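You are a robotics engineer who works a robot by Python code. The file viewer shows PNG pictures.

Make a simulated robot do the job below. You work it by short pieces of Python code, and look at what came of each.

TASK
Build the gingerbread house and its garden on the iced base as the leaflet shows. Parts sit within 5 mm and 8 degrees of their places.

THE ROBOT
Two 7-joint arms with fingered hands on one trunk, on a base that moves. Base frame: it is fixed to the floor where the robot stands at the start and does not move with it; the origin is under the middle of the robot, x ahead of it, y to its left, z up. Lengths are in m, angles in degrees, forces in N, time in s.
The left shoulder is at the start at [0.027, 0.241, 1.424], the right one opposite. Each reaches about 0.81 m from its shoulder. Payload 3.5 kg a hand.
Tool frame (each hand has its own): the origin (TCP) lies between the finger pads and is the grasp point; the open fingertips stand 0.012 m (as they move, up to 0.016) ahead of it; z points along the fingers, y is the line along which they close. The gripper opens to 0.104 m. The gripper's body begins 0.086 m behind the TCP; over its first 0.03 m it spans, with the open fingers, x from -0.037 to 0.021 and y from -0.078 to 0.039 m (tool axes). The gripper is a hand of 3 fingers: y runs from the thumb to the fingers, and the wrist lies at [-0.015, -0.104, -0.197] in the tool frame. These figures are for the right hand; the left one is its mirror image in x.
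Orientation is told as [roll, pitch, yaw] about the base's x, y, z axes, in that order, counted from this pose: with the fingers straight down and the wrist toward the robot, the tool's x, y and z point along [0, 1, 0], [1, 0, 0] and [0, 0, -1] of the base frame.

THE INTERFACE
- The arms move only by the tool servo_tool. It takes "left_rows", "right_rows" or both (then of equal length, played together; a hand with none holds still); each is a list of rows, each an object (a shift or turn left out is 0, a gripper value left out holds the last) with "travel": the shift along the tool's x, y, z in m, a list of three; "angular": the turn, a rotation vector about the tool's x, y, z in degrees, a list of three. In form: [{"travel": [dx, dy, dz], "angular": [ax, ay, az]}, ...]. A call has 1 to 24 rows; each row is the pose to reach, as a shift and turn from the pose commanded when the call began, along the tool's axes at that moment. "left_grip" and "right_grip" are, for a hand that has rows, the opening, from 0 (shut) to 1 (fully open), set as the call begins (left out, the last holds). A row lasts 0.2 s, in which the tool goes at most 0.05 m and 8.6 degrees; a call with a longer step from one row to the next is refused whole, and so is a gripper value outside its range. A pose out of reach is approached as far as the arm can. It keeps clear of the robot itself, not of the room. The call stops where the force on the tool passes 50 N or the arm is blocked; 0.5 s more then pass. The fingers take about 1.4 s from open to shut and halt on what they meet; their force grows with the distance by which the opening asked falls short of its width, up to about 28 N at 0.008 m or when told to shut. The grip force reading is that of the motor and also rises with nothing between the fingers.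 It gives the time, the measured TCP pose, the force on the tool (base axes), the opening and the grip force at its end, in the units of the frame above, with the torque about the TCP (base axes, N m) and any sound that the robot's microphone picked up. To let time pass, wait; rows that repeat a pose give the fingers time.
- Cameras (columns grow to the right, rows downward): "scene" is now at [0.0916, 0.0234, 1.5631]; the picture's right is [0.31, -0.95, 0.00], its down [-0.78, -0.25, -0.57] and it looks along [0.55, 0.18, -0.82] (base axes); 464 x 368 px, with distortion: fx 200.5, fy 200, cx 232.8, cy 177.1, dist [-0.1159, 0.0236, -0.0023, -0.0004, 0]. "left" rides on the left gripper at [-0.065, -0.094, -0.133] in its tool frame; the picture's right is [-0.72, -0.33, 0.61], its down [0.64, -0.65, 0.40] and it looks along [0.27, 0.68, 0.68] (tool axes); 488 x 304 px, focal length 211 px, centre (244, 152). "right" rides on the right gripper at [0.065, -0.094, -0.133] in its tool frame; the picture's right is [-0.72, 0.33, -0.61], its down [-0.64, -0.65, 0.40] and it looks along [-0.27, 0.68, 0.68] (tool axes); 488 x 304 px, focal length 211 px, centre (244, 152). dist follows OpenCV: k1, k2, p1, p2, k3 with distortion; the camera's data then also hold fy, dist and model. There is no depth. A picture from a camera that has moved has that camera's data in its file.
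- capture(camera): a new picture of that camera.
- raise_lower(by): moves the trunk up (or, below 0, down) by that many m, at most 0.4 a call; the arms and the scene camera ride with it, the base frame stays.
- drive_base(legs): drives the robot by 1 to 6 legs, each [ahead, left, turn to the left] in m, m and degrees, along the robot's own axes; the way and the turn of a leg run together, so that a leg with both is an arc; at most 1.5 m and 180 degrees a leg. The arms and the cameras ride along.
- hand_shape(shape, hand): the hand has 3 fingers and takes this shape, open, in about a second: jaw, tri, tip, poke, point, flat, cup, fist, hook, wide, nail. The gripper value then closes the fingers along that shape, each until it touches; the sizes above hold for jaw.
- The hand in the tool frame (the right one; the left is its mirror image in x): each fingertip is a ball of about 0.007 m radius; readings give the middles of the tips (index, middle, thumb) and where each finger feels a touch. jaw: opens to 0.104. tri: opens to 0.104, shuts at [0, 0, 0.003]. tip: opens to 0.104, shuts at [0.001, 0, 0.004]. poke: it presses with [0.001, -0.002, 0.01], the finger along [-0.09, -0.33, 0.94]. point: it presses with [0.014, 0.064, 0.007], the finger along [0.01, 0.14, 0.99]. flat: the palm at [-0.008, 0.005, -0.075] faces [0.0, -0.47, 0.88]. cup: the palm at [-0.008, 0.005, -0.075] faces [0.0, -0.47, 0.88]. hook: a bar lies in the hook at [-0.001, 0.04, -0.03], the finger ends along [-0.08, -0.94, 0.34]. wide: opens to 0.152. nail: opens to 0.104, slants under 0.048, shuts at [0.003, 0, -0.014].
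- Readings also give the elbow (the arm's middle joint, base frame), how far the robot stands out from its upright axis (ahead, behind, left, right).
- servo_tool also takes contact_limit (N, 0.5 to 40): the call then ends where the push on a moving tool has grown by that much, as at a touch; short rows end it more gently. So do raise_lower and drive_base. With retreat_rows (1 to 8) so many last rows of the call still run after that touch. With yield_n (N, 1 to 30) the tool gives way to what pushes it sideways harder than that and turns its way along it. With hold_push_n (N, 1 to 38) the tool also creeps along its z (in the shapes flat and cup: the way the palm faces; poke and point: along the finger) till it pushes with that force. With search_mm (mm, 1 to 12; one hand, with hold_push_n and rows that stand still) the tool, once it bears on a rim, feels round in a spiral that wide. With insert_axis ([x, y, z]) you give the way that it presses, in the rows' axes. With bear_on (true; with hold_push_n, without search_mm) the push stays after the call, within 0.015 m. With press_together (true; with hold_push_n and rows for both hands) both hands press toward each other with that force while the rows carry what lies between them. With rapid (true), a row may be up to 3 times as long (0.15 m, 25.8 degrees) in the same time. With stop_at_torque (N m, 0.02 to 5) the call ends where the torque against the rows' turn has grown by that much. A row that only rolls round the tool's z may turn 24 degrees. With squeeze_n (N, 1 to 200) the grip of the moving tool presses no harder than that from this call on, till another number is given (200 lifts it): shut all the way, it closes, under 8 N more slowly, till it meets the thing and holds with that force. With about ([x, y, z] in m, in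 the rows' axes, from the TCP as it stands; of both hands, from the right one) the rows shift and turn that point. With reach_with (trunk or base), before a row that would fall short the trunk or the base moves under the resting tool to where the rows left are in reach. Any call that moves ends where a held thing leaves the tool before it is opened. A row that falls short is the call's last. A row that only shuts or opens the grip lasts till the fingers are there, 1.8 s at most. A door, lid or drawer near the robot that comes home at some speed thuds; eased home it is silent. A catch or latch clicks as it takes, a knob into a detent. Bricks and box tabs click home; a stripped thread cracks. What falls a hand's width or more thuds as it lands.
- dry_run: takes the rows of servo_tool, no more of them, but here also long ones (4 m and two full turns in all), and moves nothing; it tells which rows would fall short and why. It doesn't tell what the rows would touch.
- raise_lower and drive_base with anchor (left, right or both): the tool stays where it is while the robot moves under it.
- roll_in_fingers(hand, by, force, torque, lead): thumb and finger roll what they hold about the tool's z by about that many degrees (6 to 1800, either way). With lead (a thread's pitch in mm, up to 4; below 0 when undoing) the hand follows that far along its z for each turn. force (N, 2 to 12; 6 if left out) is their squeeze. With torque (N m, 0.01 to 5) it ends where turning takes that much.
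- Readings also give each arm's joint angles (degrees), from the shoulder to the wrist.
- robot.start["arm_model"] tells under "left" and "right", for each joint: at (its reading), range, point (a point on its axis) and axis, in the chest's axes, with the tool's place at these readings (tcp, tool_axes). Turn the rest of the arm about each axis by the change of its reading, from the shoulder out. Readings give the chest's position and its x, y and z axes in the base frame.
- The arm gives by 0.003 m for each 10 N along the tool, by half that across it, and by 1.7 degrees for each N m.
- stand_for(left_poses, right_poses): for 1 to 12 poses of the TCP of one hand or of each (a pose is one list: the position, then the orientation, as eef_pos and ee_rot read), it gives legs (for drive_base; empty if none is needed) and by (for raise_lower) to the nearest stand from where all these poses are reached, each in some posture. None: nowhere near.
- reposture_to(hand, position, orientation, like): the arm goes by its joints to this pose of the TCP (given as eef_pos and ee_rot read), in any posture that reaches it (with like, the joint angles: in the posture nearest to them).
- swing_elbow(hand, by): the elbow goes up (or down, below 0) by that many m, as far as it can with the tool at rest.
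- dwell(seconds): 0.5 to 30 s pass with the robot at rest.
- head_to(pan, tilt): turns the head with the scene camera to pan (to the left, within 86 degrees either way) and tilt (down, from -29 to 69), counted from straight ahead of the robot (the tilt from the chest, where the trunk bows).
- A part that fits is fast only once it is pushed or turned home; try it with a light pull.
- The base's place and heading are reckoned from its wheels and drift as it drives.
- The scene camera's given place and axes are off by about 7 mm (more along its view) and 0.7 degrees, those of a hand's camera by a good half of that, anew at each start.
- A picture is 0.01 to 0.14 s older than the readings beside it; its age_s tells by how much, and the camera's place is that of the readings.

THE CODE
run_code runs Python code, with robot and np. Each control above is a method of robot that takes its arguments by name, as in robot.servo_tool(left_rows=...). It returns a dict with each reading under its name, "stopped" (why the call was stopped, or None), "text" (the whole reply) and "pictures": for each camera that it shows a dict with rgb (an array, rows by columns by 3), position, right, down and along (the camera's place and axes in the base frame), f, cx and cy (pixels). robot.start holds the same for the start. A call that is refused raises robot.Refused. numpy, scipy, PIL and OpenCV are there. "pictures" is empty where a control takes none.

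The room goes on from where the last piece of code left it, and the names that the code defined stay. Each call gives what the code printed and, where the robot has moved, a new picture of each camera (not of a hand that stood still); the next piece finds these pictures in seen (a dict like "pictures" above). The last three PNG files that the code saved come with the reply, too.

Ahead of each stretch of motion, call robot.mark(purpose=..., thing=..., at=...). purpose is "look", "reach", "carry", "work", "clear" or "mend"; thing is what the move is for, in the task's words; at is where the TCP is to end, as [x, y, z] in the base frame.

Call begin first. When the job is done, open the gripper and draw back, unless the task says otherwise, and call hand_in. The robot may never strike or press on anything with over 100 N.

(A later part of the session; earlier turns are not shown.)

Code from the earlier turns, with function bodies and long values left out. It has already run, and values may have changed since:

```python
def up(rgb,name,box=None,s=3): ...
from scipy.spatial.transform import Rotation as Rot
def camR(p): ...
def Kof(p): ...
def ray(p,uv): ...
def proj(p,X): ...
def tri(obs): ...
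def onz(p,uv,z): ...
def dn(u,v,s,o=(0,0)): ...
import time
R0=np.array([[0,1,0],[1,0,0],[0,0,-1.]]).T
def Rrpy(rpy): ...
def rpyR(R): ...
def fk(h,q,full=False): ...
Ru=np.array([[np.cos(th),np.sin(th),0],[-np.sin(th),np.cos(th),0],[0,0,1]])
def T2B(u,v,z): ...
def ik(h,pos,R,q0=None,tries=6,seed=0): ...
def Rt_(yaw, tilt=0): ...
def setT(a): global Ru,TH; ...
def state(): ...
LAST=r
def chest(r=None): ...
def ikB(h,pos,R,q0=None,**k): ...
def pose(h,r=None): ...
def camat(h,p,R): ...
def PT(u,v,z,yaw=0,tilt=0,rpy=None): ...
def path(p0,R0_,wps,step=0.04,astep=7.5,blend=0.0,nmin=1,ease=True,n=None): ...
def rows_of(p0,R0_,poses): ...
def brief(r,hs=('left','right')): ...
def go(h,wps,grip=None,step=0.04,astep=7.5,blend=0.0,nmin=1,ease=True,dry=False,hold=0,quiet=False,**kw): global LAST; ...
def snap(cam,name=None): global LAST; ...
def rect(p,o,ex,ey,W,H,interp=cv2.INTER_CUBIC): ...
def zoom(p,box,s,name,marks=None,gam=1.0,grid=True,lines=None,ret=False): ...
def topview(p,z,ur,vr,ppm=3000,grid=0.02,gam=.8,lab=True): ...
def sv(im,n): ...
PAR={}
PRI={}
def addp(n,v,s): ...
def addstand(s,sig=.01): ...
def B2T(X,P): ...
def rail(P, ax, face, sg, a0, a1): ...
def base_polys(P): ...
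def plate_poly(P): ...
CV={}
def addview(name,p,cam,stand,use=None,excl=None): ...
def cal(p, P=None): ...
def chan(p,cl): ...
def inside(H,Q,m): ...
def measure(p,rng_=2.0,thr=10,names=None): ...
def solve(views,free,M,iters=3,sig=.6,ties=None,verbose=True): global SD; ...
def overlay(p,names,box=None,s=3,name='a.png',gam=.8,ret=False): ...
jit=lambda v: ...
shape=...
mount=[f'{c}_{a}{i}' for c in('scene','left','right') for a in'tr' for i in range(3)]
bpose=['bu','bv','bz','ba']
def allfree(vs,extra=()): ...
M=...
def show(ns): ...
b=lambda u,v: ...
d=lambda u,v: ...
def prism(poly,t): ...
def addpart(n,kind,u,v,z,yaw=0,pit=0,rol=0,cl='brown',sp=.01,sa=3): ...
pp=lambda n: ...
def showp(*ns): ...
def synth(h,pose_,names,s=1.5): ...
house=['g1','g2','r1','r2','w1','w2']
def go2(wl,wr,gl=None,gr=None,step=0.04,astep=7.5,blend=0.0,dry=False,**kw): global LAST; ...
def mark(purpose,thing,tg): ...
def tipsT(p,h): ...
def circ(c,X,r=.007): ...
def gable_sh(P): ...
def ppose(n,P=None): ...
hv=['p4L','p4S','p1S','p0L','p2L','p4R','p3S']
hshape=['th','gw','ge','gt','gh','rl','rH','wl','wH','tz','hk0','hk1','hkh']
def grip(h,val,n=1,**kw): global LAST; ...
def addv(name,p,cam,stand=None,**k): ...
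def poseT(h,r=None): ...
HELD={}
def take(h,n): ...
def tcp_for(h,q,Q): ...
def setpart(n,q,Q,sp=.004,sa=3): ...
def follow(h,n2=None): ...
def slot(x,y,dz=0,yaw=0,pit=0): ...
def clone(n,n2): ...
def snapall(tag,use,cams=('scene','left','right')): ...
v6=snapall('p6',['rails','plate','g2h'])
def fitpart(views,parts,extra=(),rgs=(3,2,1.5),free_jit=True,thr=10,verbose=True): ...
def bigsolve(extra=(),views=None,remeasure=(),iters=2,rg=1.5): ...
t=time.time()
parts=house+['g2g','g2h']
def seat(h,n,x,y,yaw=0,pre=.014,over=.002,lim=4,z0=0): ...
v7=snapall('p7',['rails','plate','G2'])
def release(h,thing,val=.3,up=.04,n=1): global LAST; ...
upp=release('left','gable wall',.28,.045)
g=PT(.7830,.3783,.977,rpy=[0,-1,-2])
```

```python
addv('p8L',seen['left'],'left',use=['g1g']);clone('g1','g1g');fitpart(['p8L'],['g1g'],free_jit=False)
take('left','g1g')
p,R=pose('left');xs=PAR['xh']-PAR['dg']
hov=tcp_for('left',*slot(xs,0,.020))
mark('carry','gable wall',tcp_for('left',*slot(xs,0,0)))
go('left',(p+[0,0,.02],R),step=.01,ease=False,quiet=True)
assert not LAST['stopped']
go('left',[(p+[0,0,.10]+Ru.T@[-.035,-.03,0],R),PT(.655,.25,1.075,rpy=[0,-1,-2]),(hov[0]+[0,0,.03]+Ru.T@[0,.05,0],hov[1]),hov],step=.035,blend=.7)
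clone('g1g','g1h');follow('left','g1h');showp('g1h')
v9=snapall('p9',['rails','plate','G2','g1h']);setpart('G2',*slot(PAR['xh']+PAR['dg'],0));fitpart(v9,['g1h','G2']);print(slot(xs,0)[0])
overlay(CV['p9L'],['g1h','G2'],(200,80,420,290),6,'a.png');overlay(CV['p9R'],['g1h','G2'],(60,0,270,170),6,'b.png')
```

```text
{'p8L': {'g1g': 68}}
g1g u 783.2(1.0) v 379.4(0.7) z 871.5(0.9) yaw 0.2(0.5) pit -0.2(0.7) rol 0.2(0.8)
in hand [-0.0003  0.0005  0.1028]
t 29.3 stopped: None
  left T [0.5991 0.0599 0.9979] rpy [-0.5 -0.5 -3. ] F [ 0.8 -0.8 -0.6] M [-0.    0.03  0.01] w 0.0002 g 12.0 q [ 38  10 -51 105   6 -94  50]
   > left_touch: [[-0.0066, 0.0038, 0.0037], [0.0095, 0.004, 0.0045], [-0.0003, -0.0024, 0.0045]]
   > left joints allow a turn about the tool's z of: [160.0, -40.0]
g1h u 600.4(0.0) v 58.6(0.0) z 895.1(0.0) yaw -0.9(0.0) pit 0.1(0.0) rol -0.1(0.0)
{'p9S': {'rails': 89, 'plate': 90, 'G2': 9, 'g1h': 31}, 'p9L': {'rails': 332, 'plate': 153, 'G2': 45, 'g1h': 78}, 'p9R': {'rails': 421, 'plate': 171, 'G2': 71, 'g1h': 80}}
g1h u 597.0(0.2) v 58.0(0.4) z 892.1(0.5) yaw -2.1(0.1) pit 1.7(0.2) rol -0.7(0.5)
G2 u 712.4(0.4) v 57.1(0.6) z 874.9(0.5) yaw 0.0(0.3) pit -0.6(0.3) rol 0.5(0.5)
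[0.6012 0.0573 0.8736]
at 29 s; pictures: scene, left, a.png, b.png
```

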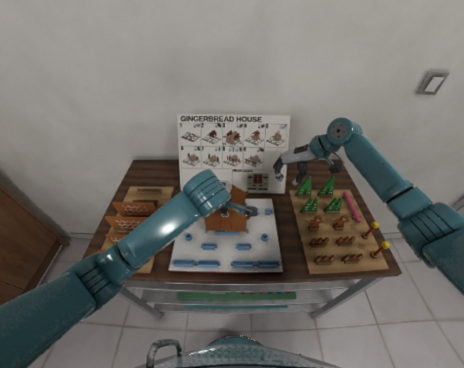

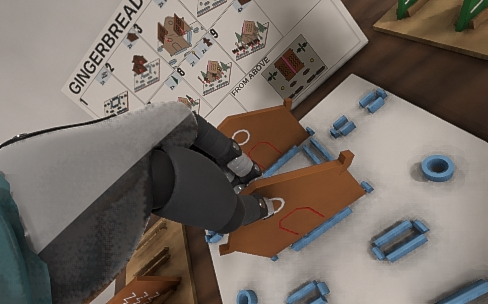

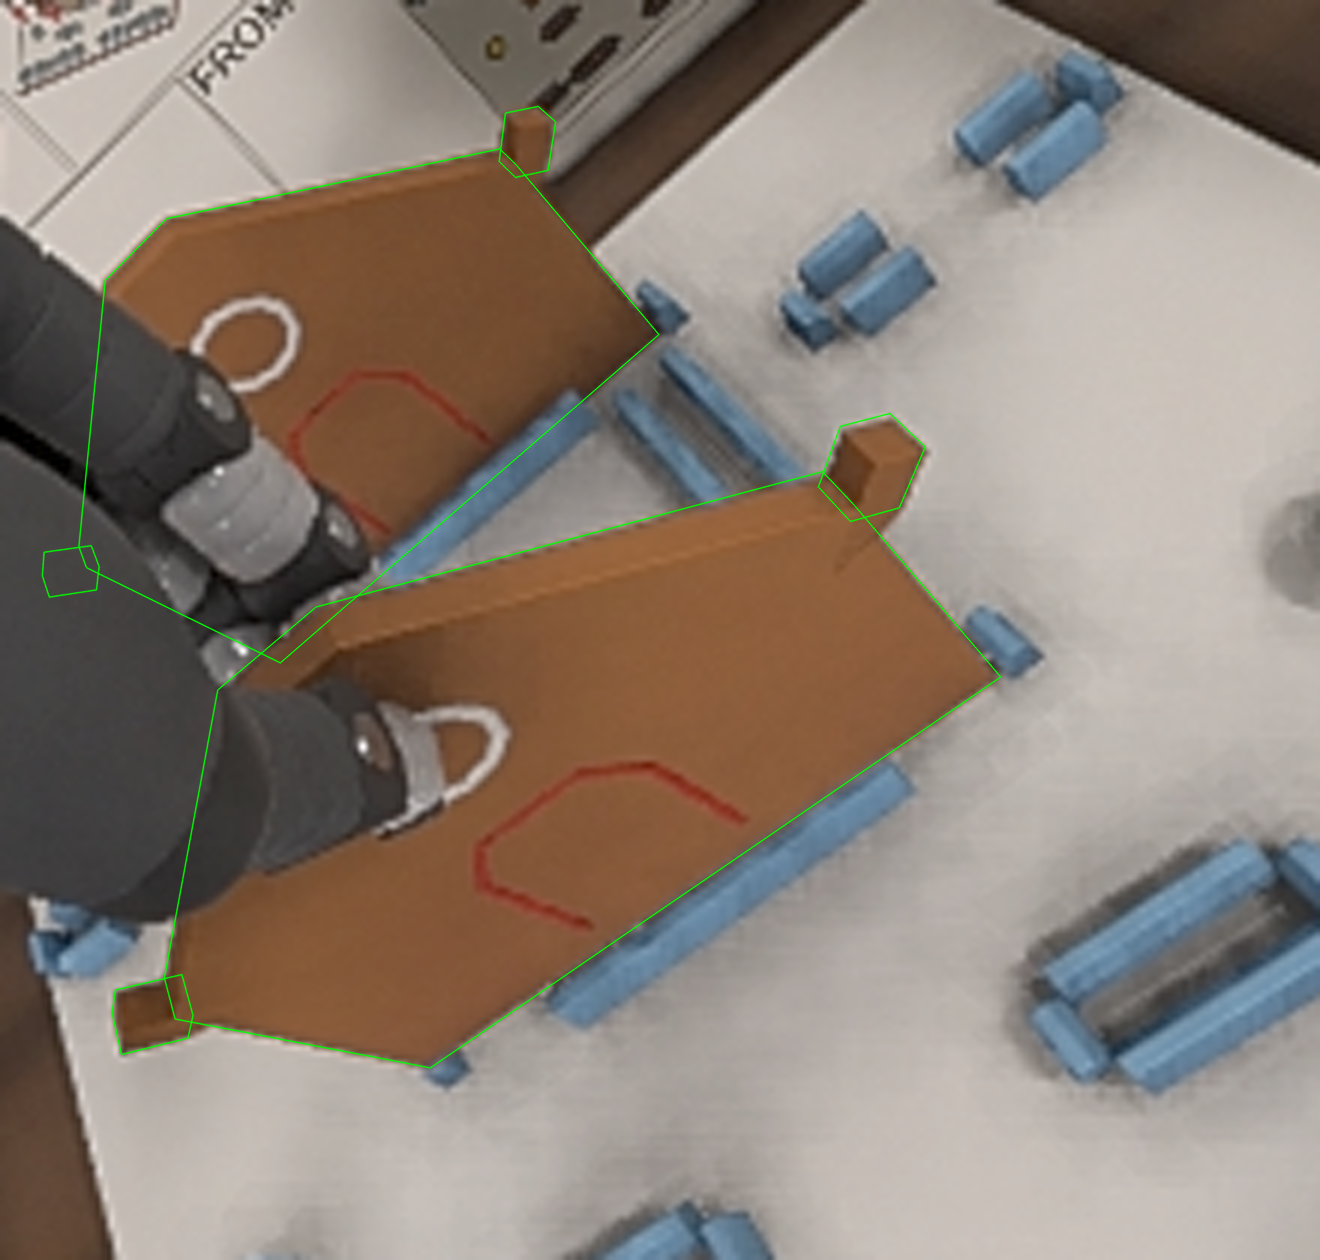

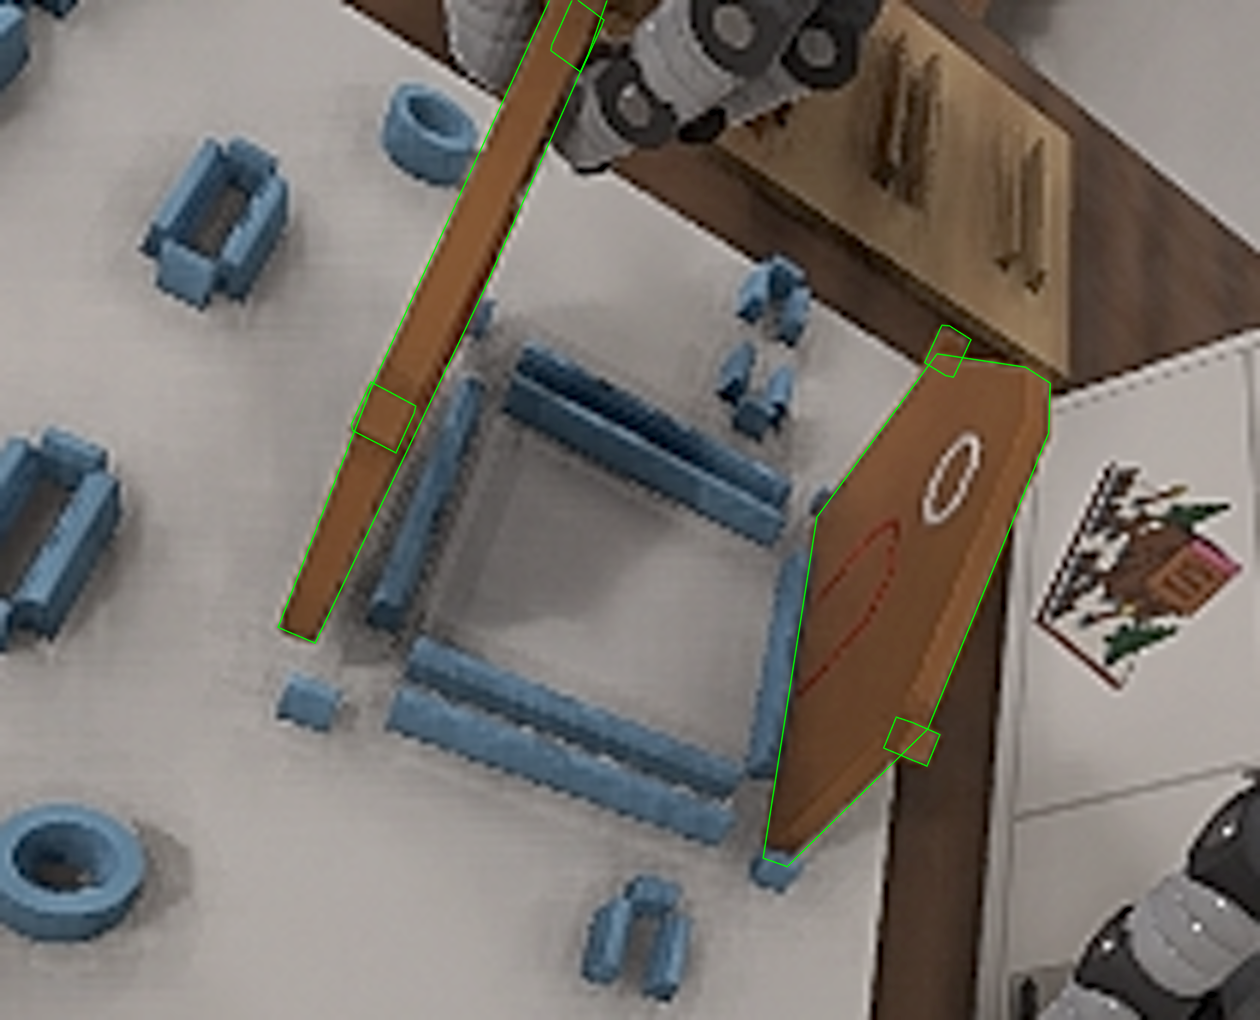

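```python
take('left','g1h');clone('g1h','G1')
seat('left','G1',xs,0)
v10=snapall('p10',['rails','plate','G2','G1']);fitpart(v10,['G1']);print(slot(xs,0)[0])
overlay(CV['p10R'],['G1'],(60,0,270,170),6,'b.png')
```

```text
in hand [-0.0011 -0.0029  0.1058]
t 31.2 stopped: None
  left T [0.5987 0.0567 0.9799] rpy [ 0.2 -2.3 -1.1] F [0.5 0.6 2. ] M [-0.    0.06  0.01] w 0.0002 g 11.8 q [ 36  10 -53 103   1 -91  53]
   > left_touch: [[-0.0075, 0.0039, 0.0037], [0.01, 0.0041, 0.0044], [-0.0001, -0.0029, 0.0043]]
   > left joints allow a turn about the tool's z of: [160.0, -50.0]
part - slot (mm) [-1.2046 -1.3701  0.4802]
{'p10S': {'rails': 87, 'plate': 90, 'G2': 12, 'G1': 22}, 'p10L': {'rails': 330, 'plate': 166, 'G2': 50, 'G1': 95}, 'p10R': {'rails': 412, 'plate': 163, 'G2': 71, 'G1': 77}}
G1 u 601.5(0.2) v 56.4(0.4) z 874.6(0.4) yaw -0.2(0.1) pit -0.5(0.1) rol 0.2(0.3)
[0.6012 0.0573 0.8736]
at 31 s; pictures: scene, left, b.png
```

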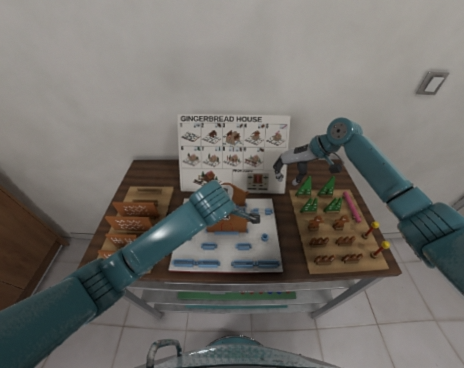

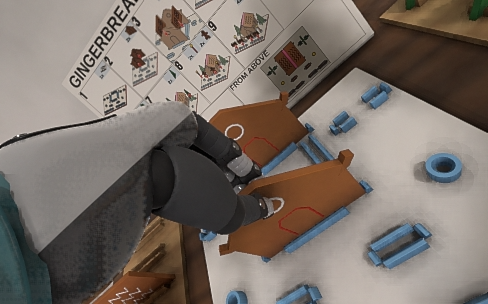

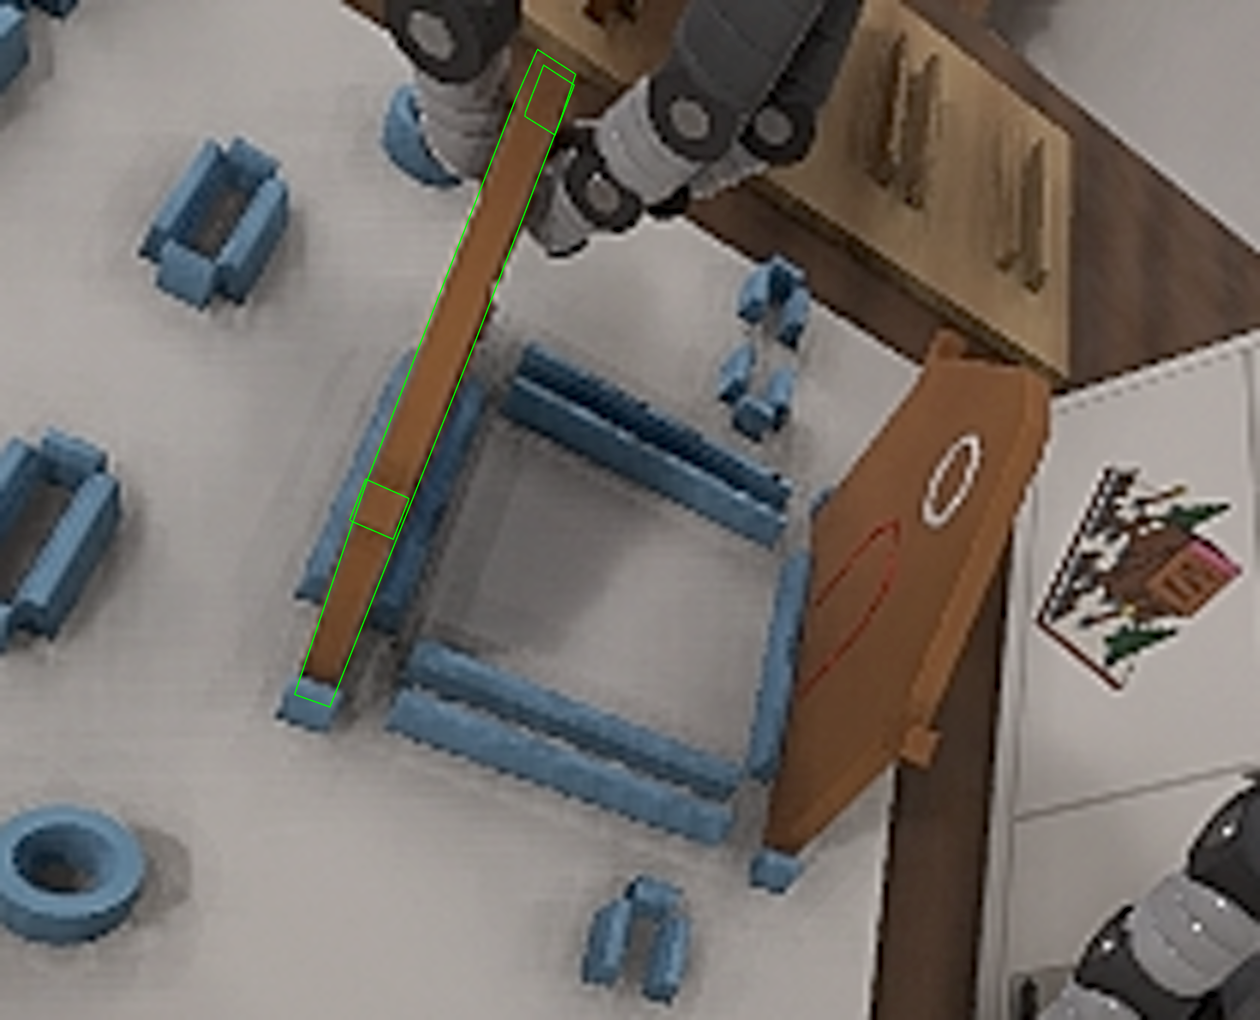

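```python
upp=release('left','gable wall',.28,.04)
g=PT(.486,.3785,.927,rpy=[0,-1,-1])
mark('reach','side wall',g)
go('left',[upp,PT(.56,.17,1.025,rpy=[0,-1,-1]),PT(.49,.36,.985,rpy=[0,-1,-1]),(g[0]+[0,0,.04],g[1])],step=.035,blend=.5)
v11=snapall('p11',['rails','plate','G1','G2','r1','r2','w1','w2'])
fitpart(v11,['w1','w2','G1','G2']);
overlay(CV['p11L'],['w1','w2','r2'],(200,80,450,304),6,'a.png')
```

```text
t 35.9 stopped: None
  left T [0.486  0.3802 0.9663] rpy [-0.2 -1.1 -0.9] F [-0.   0.9  0.1] M [ 0.02 -0.01  0.02] w 0.0299 g 0.1 q [-18  73  -8 130  28 -53  53]
   > left joints allow a turn about the tool's z of: [30.0, -60.0]
{'p11S': {'rails': 104, 'plate': 114, 'r1': 19, 'r2': 9, 'w1': 8, 'w2': 12, 'G2': 31, 'G1': 37}, 'p11L': {'rails': 155, 'plate': 121, 'r1': 27, 'r2': 1, 'w1': 8, 'w2': 41, 'G1': 2}, 'p11R': {'rails': 422, 'plate': 176, 'r1': 10, 'G2': 71, 'G1': 77}}
w1 u 544.2(2.1) v 378.2(0.5) z -0.0(0.2) yaw 0.0(1.4) pit -0.0(1.5) rol 0.0(0.1)
w2 u 488.3(0.7) v 378.5(0.3) z 0.0(0.2) yaw 0.2(0.5) pit -0.3(0.6) rol 0.0(0.1)
G1 u 601.5(0.3) v 55.8(1.4) z 875.1(0.8) yaw -0.4(0.2) pit -0.1(0.2) rol -0.5(0.9)
G2 u 712.5(0.5) v 58.1(1.3) z 875.1(1.1) yaw 0.1(0.3) pit -0.6(0.3) rol 1.0(0.8)
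at 36 s; pictures: scene, left, a.png
```

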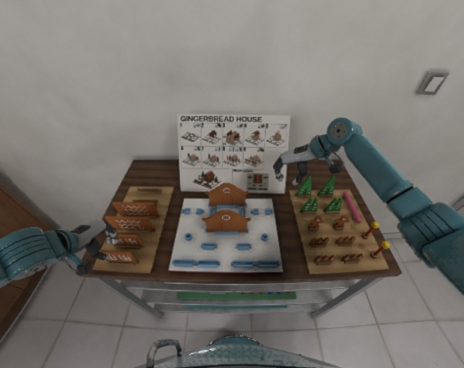

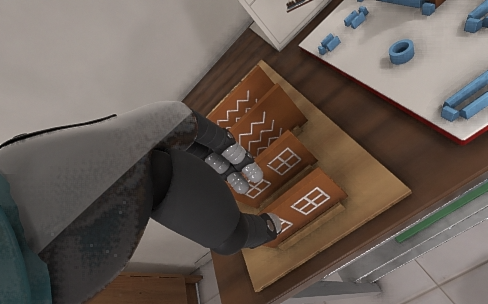

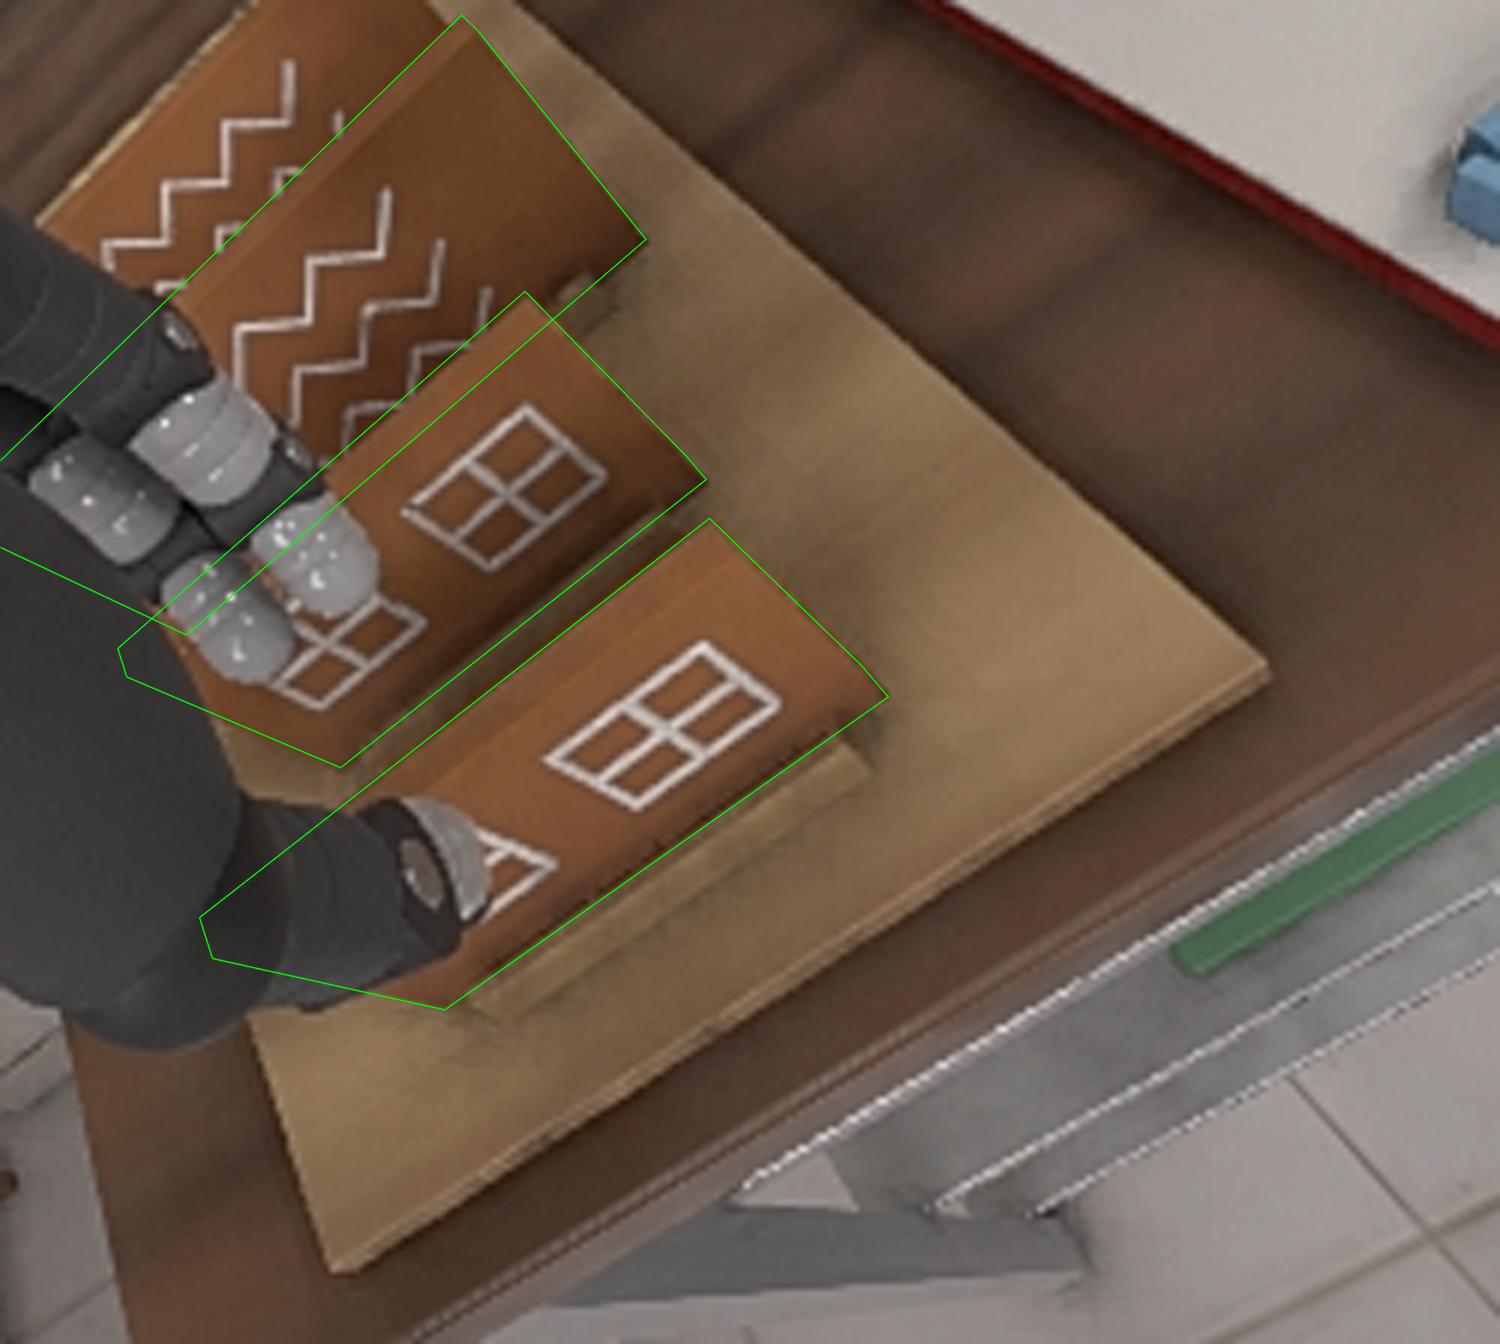

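```python
g=PT(.4878,.3785,.9275,rpy=[0,-1,-1])
go('left',g,step=.015,quiet=True);assert not LAST['stopped']
grip('left',0,squeeze_n=12)
assert 'left_touch' in LAST
take('left','w2')
p,R=pose('left');xh=PAR['xh'];ys=PAR['ys']
hov=tcp_for('left',*slot(xh,ys,.094,-90))
wps=[(p+[0,0,.07]+Ru.T@[.01,-.03,0],R),PT(.60,.24,1.03,-65),(hov[0]+Ru.T@[0,.04,.004],hov[1]),hov]
go('left',wps,dry=True)
```

```text
t 39.0 stopped: None
  left T [0.4879 0.378  0.9278] rpy [-0.  -1.1 -0.9] F [ 0.3 -0.1 -0.4] M [ 0.02  0.03 -0.04] w 0.002 g 12.3 q [-14  66 -14 125  23 -51  49]
   > left_mean force: [0.08, -0.03, 0.28]
   > left_touch: [[-0.0054, 0.0038, 0.004], [0.011, 0.0033, 0.0038], [-0.0004, -0.0033, 0.0032]]
   > right_mean force: [0.05, -0.1, 0.06]
   > left joints allow a turn about the tool's z of: [30.0, -100.0]
  tips [[-0.0064, 0.0085, 0.0041], [0.012, 0.0084, 0.0047], [-0.0008, -0.008, 0.0026]]
in hand [ 0.0005 -0.0007  0.0567]
17 every row is in reach
left fingertips at the last pose, as now bent (base frame): [[0.594, 0.282, 1.019], [0.611, 0.288, 1.019], [0.595, 0.3, 1.02]]
at 39 s; pictures: scene, left
```

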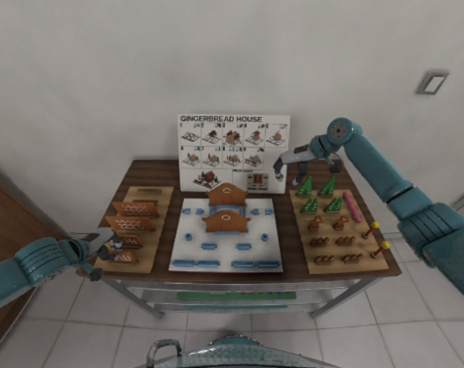

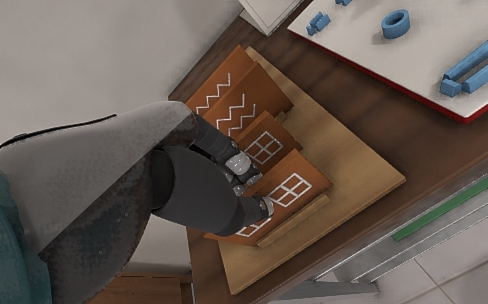

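```python
mark('carry','side wall',tcp_for('left',*slot(xh,ys,0,-90)))
go('left',(p+[0,0,.02],R),step=.01,ease=False,quiet=True);assert not LAST['stopped']
wps=[(p+[0,0,.088]+Ru.T@[.005,-.03,0],R),PT(.60,.235,1.032,-65),(hov[0]+Ru.T@[0,.04,.004],hov[1]),hov]
go('left',wps,step=.035,blend=.6)
clone('w2','w2h');follow('left','w2h');showp('w2h')
v12=snapall('p12',['rails','plate','G1','G2','w2h'])
fitpart(v12,['w2h','G1','G2']);print(slot(xh,ys)[0])
overlay(CV['p12L'],['w2h','G1','G2','rails'],(200,40,488,304),5,'a.png');overlay(CV['p12R'],['w2h','G1','G2'],(60,0,270,170),6,'b.png');overlay(CV['p12S'],['w2h','G1','G2'],(170,160,270,245),10,'c.png')
```

```text
t 43.6 stopped: None
  left T [0.6584 0.1114 1.0224] rpy [  0.   -0.5 -91.3] F [-0.2  0.5 -0.3] M [ 0.03 -0.01 -0.03] w 0.0007 g 11.9 q [ 61  17 -47  63  80 -82 -60]
   > left_touch: [[-0.0066, 0.0036, 0.0038], [0.011, 0.0014, 0.0042], [0.0004, -0.0037, 0.0044]]
   > left joints allow a turn about the tool's z of: [30.0, -160.0]
w2h u 658.9(0.0) v 111.5(0.0) z 965.7(0.0) yaw -90.2(0.0) pit 0.3(0.0) rol 0.0(0.0)
{'p12S': {'rails': 101, 'plate': 113, 'G2': 24, 'G1': 35, 'w2h': 10}, 'p12L': {'rails': 566, 'plate': 160, 'G2': 25, 'G1': 90, 'w2h': 78}, 'p12R': {'rails': 423, 'plate': 177, 'G2': 67, 'G1': 79, 'w2h': 33}}
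w2h u 660.0(0.3) v 113.2(0.2) z 960.5(0.4) yaw -84.4(0.4) pit 0.6(0.3) rol -0.5(0.4)
G1 u 601.4(0.2) v 57.2(0.9) z 875.1(1.0) yaw -0.2(0.1) pit -0.2(0.1) rol 0.5(1.1)
G2 u 712.2(0.4) v 56.8(0.7) z 875.2(0.7) yaw 0.0(0.3) pit -0.5(0.3) rol -0.2(0.5)
[0.6566 0.1121 0.8736]
at 44 s; pictures: scene, left, a.png, b.png, c.png
```

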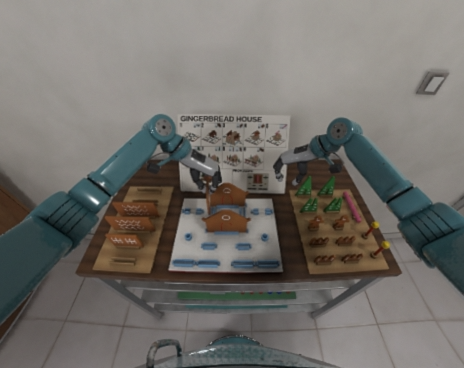

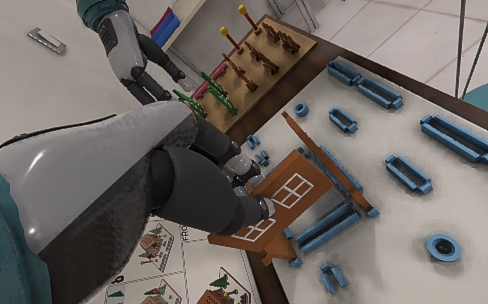

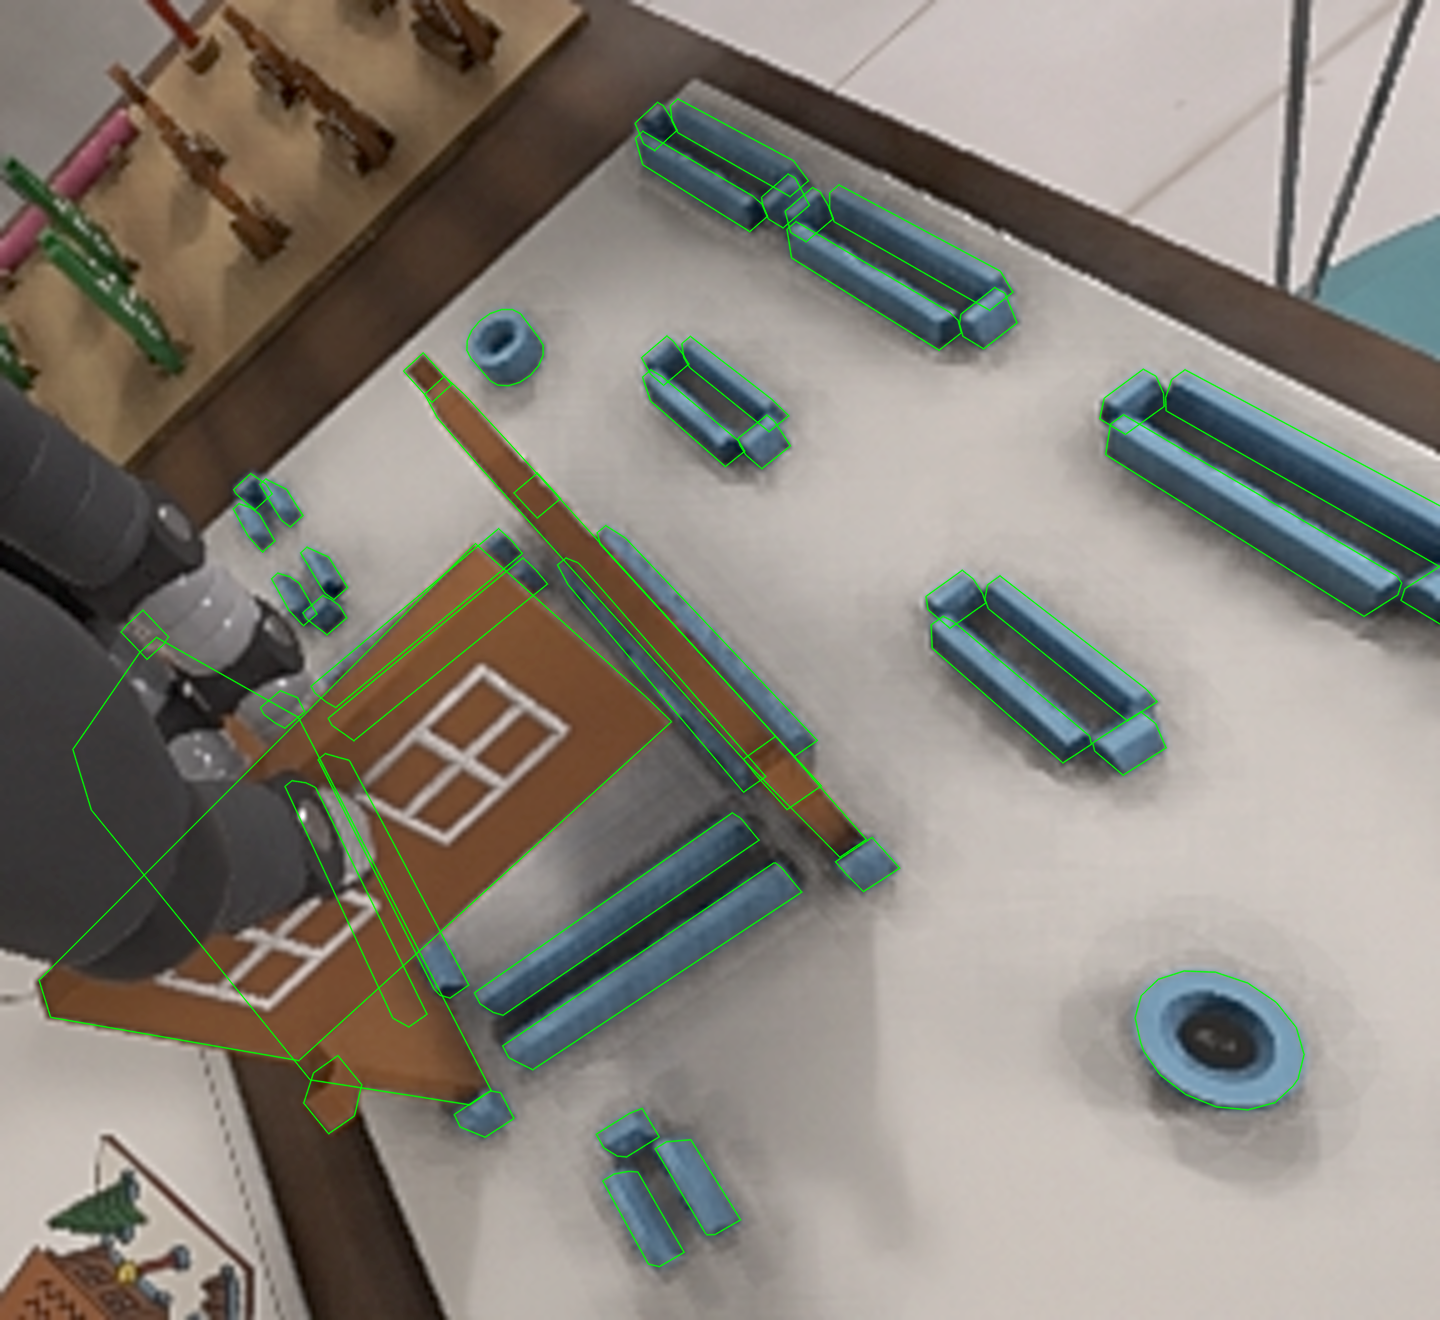

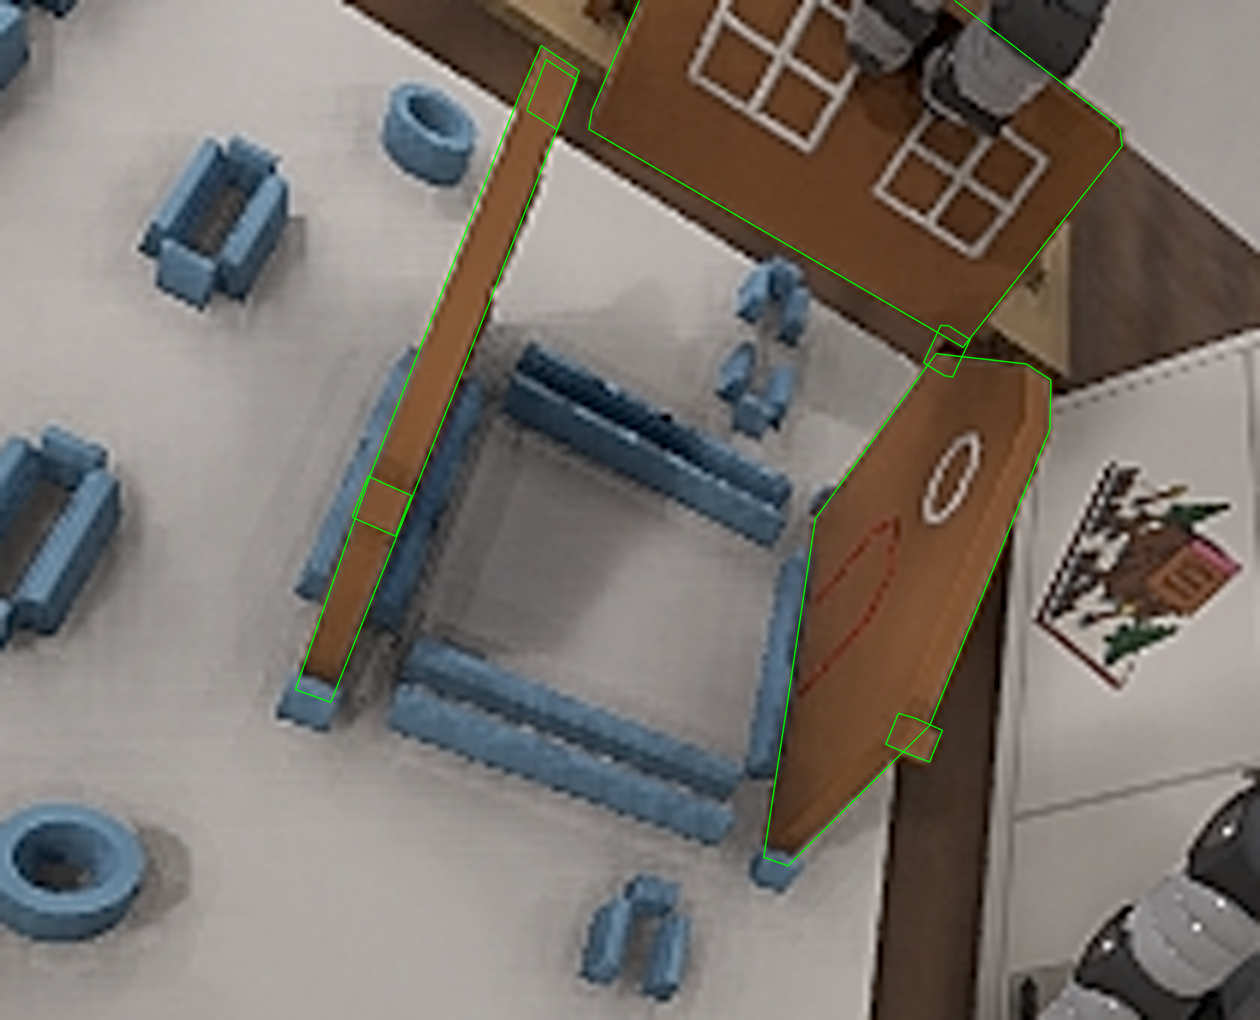

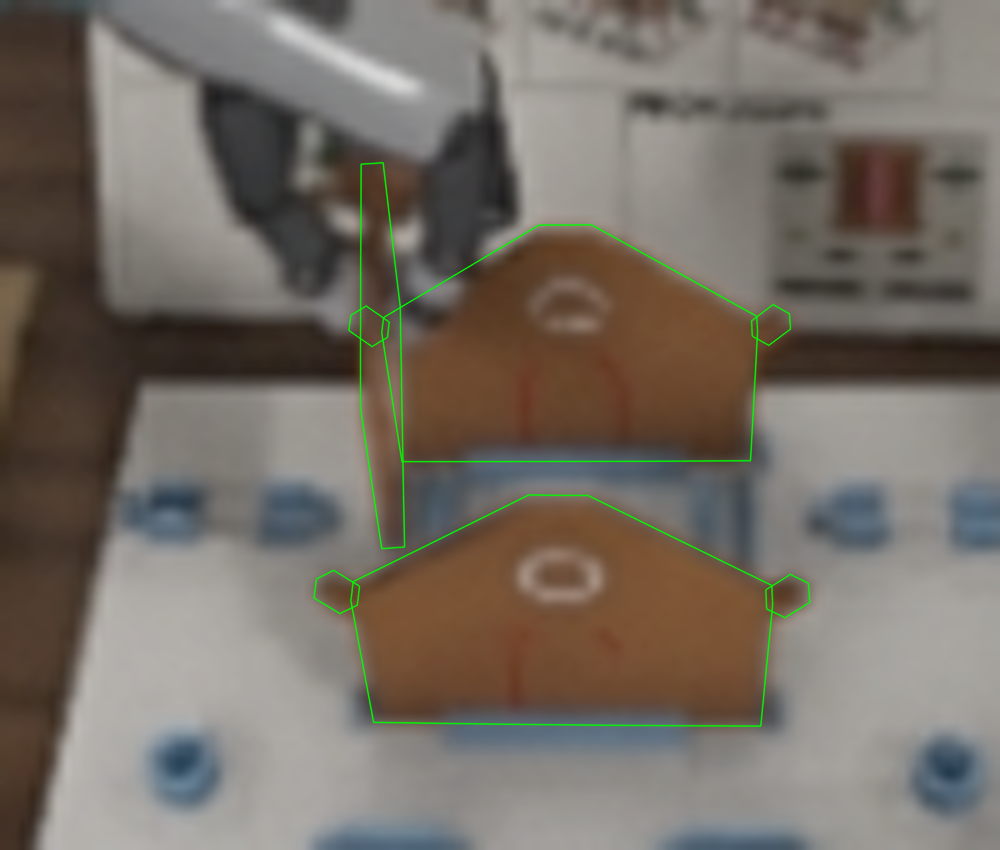

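```python
for v in v7:
    CV[v]['use']=['rails','plate'];M[v]={k:x for k,x in M[v].items() if k in('rails','plate')}
for v in v10: M[v].pop('G1',None)
for n in('G1','G2'):
    setpart(n,*slot(PAR['xh']+(PAR['dg'] if n=='G2' else -PAR['dg']),0),sp=.001,sa=1.0);PRI[n+'.rol']=(0,.001)
parts=house+['g2g','g2h','g1g','g1h','G1','G2','w2h']
t=time.time()
bigsolve(hshape+sum([pp(n) for n in parts],[]),iters=3)
show(mount);show(bpose);show(hshape);showp(*parts);print(time.time()-t)
for v in v12: show(jit(v))
clone('w2h','w2i');v13=snapall('p13',['rails','plate','G1','G2','w2i']);fitpart(v13,['w2i'])
take('left','w2i');print(LAST['left_fingertips'])
```

```text
{'p0S': (41, 0.12), 'p0R': (518, 0.12), 'p0L': (343, 0.14), 'p1S': (143, 0.1), 'p1R': (405, 0.12), 'p1L': (266, 0.15), 'p2S': (228, 0.12), 'p2R': (925, 0.13), 'p2L': (1007, 0.13), 'p3S': (247, 0.12), 'p3R': (201, 0.09), 'p4S': (346, 0.14), 'p4R': (766, 0.16), 'p4L': (473, 0.1), 'p5L': (152, 0.1), 'p6S': (275, 0.13), 'p6L': (711, 0.11), 'p6R': (715, 0.15), 'p7S': (237, 0.16), 'p7L': (419, 0.11), 'p7R': (643, 0.16), 'p8L': (68, 0.08), 'p9S': (219, 0.13), 'p9L': (608, 0.16), 'p9R': (743, 0.16), 'p10S': (189, 0.15), 'p10L': (546, 0.15), 'p10R': (646, 0.16), 'p11S': (334, 0.14), 'p11L': (355, 0.16), 'p11R': (756, 0.16), 'p12S': (283, 0.16), 'p12L': (919, 0.17), 'p12R': (779, 0.17)}
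scene_t0 -0.36(1.65), scene_t1 0.74(1.42), scene_t2 8.48(0.74), scene_r0 -0.34(0.11), scene_r1 0.33(0.13), scene_r2 -0.30(0.08), left_t0 -5.09(0.58), left_t1 -2.47(0.45), left_t2 6.19(0.58), left_r0 0.05(0.06), left_r1 0.51(0.05), left_r2 0.24(0.06), right_t0 2.94(0.55), right_t1 -2.97(0.49), right_t2 1.17(0.62), right_r0 -0.08(0.05), right_r1 0.10(0.05), right_r2 0.18(0.06)
bu 604.93(0.29), bv 57.58(0.30), bz 872.81(0.73), ba -0.34(0.07)
th 6.90(0.14), gw 64.92(0.15), ge 73.57(0.56), gt 9.10(0.66), gh 120.28(0.68), rl 75.05(0.40), rH 76.14(0.88), wl 50.65(0.21), wH 68.71(0.56), tz 870.81(0.91), hk0 0.43(0.48), hk1 8.11(0.34), hkh 8.11(0.33)
g1 u 782.4(1.1) v 378.7(0.5) z -0.0(0.2) yaw 0.1(0.4) pit -0.0(0.7) rol 0.0(0.1)
g2 u 722.9(1.1) v 378.9(0.6) z -0.0(0.2) yaw 0.1(0.5) pit -0.4(0.9) rol -0.0(0.1)
r1 u 663.0(0.6) v 379.1(0.6) z 0.0(0.2) yaw -0.1(0.2) pit -0.2(0.3) rol -0.0(0.1)
r2 u 603.2(0.6) v 379.1(0.5) z 0.0(0.2) yaw -0.1(0.2) pit -0.4(0.4) rol 0.0(0.1)
w1 u 543.7(0.6) v 379.1(0.5) z 0.0(0.2) yaw -0.0(0.3) pit -1.0(0.2) rol 0.0(0.1)
w2 u 487.5(0.8) v 379.3(0.5) z -0.0(0.2) yaw 0.1(0.5) pit -0.5(0.6) rol -0.0(0.1)
g2g u 722.8(1.7) v 378.7(1.3) z 871.2(1.5) yaw 0.8(0.7) pit 0.5(1.1) rol -0.4(1.3)
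g2h u 707.8(0.4) v 55.2(0.5) z 892.1(0.8) yaw 1.6(0.2) pit 2.8(0.2) rol -0.8(0.4)
g1g u 782.6(1.2) v 379.6(1.0) z 871.6(1.3) yaw 0.1(0.5) pit -0.3(0.7) rol 0.1(0.8)
g1h u 596.2(0.3) v 58.4(0.5) z 891.4(0.8) yaw -2.2(0.2) pit 1.7(0.2) rol -0.7(0.5)
G1 u 600.7(0.3) v 57.1(0.5) z 874.3(0.7) yaw -0.3(0.1) pit -0.2(0.1) rol -0.0(0.1)
G2 u 711.3(0.3) v 57.1(0.3) z 874.4(0.7) yaw -0.0(0.2) pit -0.3(0.2) rol 0.0(0.1)
w2h u 659.8(0.4) v 113.5(0.4) z 959.4(0.8) yaw -84.7(0.4) pit 0.6(0.4) rol -0.4(0.4)
12.924512386322021
p12S_jt0 0.02(0.53), p12S_jt1 0.01(0.52), p12S_jt2 0.07(0.54), p12S_jr0 0.01(0.05), p12S_jr1 -0.01(0.05), p12S_jr2 -0.01(0.07)
p12L_jt0 -0.98(0.40), p12L_jt1 1.87(0.43), p12L_jt2 -0.27(0.37), p12L_jr0 0.00(0.05), p12L_jr1 -0.00(0.06), p12L_jr2 0.07(0.05)
p12R_jt0 -0.22(0.34), p12R_jt1 -0.31(0.35), p12R_jt2 0.09(0.31), p12R_jr0 -0.02(0.05), p12R_jr1 0.01(0.05), p12R_jr2 -0.01(0.05)
{'p13S': {'rails': 101, 'plate': 113, 'G2': 24, 'G1': 35, 'w2i': 10}, 'p13L': {'rails': 562, 'plate': 160, 'G2': 25, 'G1': 89, 'w2i': 79}, 'p13R': {'rails': 424, 'plate': 177, 'G2': 67, 'G1': 80, 'w2i': 32}}
w2i u 659.9(0.3) v 113.5(0.2) z 959.3(0.3) yaw -84.5(0.3) pit 0.7(0.3) rol -0.3(0.4)
in hand [ 0.0014 -0.0027  0.0631]
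[[-0.006, 0.0078, 0.0044], [0.0124, 0.0066, 0.004], [-0.0012, -0.0087, 0.0023]]
at 44 s; pictures: none, as the robot has not moved
```

```python
xh=PAR['xh'];ys=PAR['ys']
go('left',tcp_for('left',*slot(xh,ys,.087,-90)),step=.003,astep=3,ease=False)
clone('w2i','w2j');follow('left','w2j');showp('w2j')
v14=snapall('p14',['rails','plate','G1','G2','w2j']);fitpart(v14,['w2j']);take('left','w2j');print(slot(xh,ys)[0])
```

```text
t 44.5 stopped: None
  left T [0.6526 0.1122 1.0229] rpy [  0.2  -1.4 -97.6] F [ 0.7 -0.2  0.2] M [0.01 0.01 0.  ] w 0.0007 g 11.6 q [ 62  16 -47  61  83 -85 -67]
   > left_touch: [[-0.0077, 0.0038, 0.0036], [0.0108, 0.0021, 0.0036], [0.0003, -0.0048, 0.0042]]
   > left joints allow a turn about the tool's z of: [30.0, -160.0]
w2j u 654.4(0.0) v 113.1(0.0) z 959.8(0.0) yaw -90.8(0.0) pit -0.2(0.0) rol -0.2(0.0)
{'p14S': {'rails': 100, 'plate': 113, 'G2': 24, 'G1': 36, 'w2j': 14}, 'p14L': {'rails': 523, 'plate': 152, 'G2': 32, 'G1': 64, 'w2j': 62}, 'p14R': {'rails': 424, 'plate': 177, 'G2': 68, 'G1': 80, 'w2j': 40}}
w2j u 655.4(0.5) v 112.2(0.2) z 960.6(0.3) yaw -90.7(0.3) pit -0.1(0.3) rol -0.2(0.4)
in hand [ 0.0026 -0.0019  0.0623]
[0.6558 0.1124 0.8728]
at 45 s; pictures: scene, left
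```

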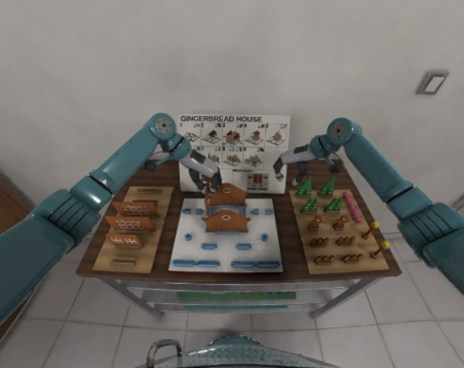

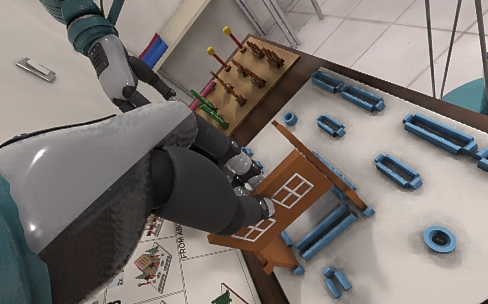

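```python
go('left',[tcp_for('left',*slot(xh,ys,.085,-90)),tcp_for('left',*slot(xh,ys,.016,-90))],step=.005,ease=False,contact_limit=3)
clone('w2j','w2k');follow('left','w2k');showp('w2k')
v15=snapall('p15',['rails','plate','G1','G2','w2k']);fitpart(v15,['w2k']);take('left','w2k');print(slot(xh,ys)[0])
overlay(CV['p15R'],['w2k','G1','G2'],(60,0,270,170),6,'b.png')
```

```text
t 46.4 stopped: stopped in row 7 (left hand): the force on the tool changed by as much as was asked; the commanded pose now lies on the row's line, as far along as the tool got
  left T [0.6542 0.1112 0.9981] rpy [  0.   -1.2 -97. ] F [ 0.2 -1.2  0.1] M [-0.02  0.07 -0.01] w 0.0008 g 12.2 q [ 60  15 -47  58  82 -83 -70]
   > left_touch: [[-0.0065, 0.0032, 0.0025], [0.0112, 0.0035, 0.0041], [-0.0001, -0.0038, 0.0044]]
   > left joints allow a turn about the tool's z of: [30.0, -170.0]
   > stopped in row 7 (left hand): the force on the tool changed by as much as was asked; the commanded pose now lies on the row's line, as far along as the tool got
w2k u 656.8(0.0) v 111.5(0.0) z 935.8(0.0) yaw -90.1(0.0) pit 0.1(0.0) rol -0.3(0.0)
{'p15S': {'rails': 102, 'plate': 113, 'G2': 22, 'G1': 21, 'w2k': 6}, 'p15L': {'rails': 521, 'plate': 157, 'G2': 32, 'G1': 30, 'w2k': 12}, 'p15R': {'rails': 385, 'plate': 142, 'G2': 63, 'G1': 28, 'w2k': 8}}
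w2k u 654.3(2.1) v 110.1(1.8) z 938.7(1.2) yaw -93.7(0.8) pit -0.3(2.1) rol -2.2(2.1)
in hand [ 0.0002 -0.0002  0.0594]
[0.6558 0.1124 0.8728]
at 46 s; pictures: scene, left, b.png
```

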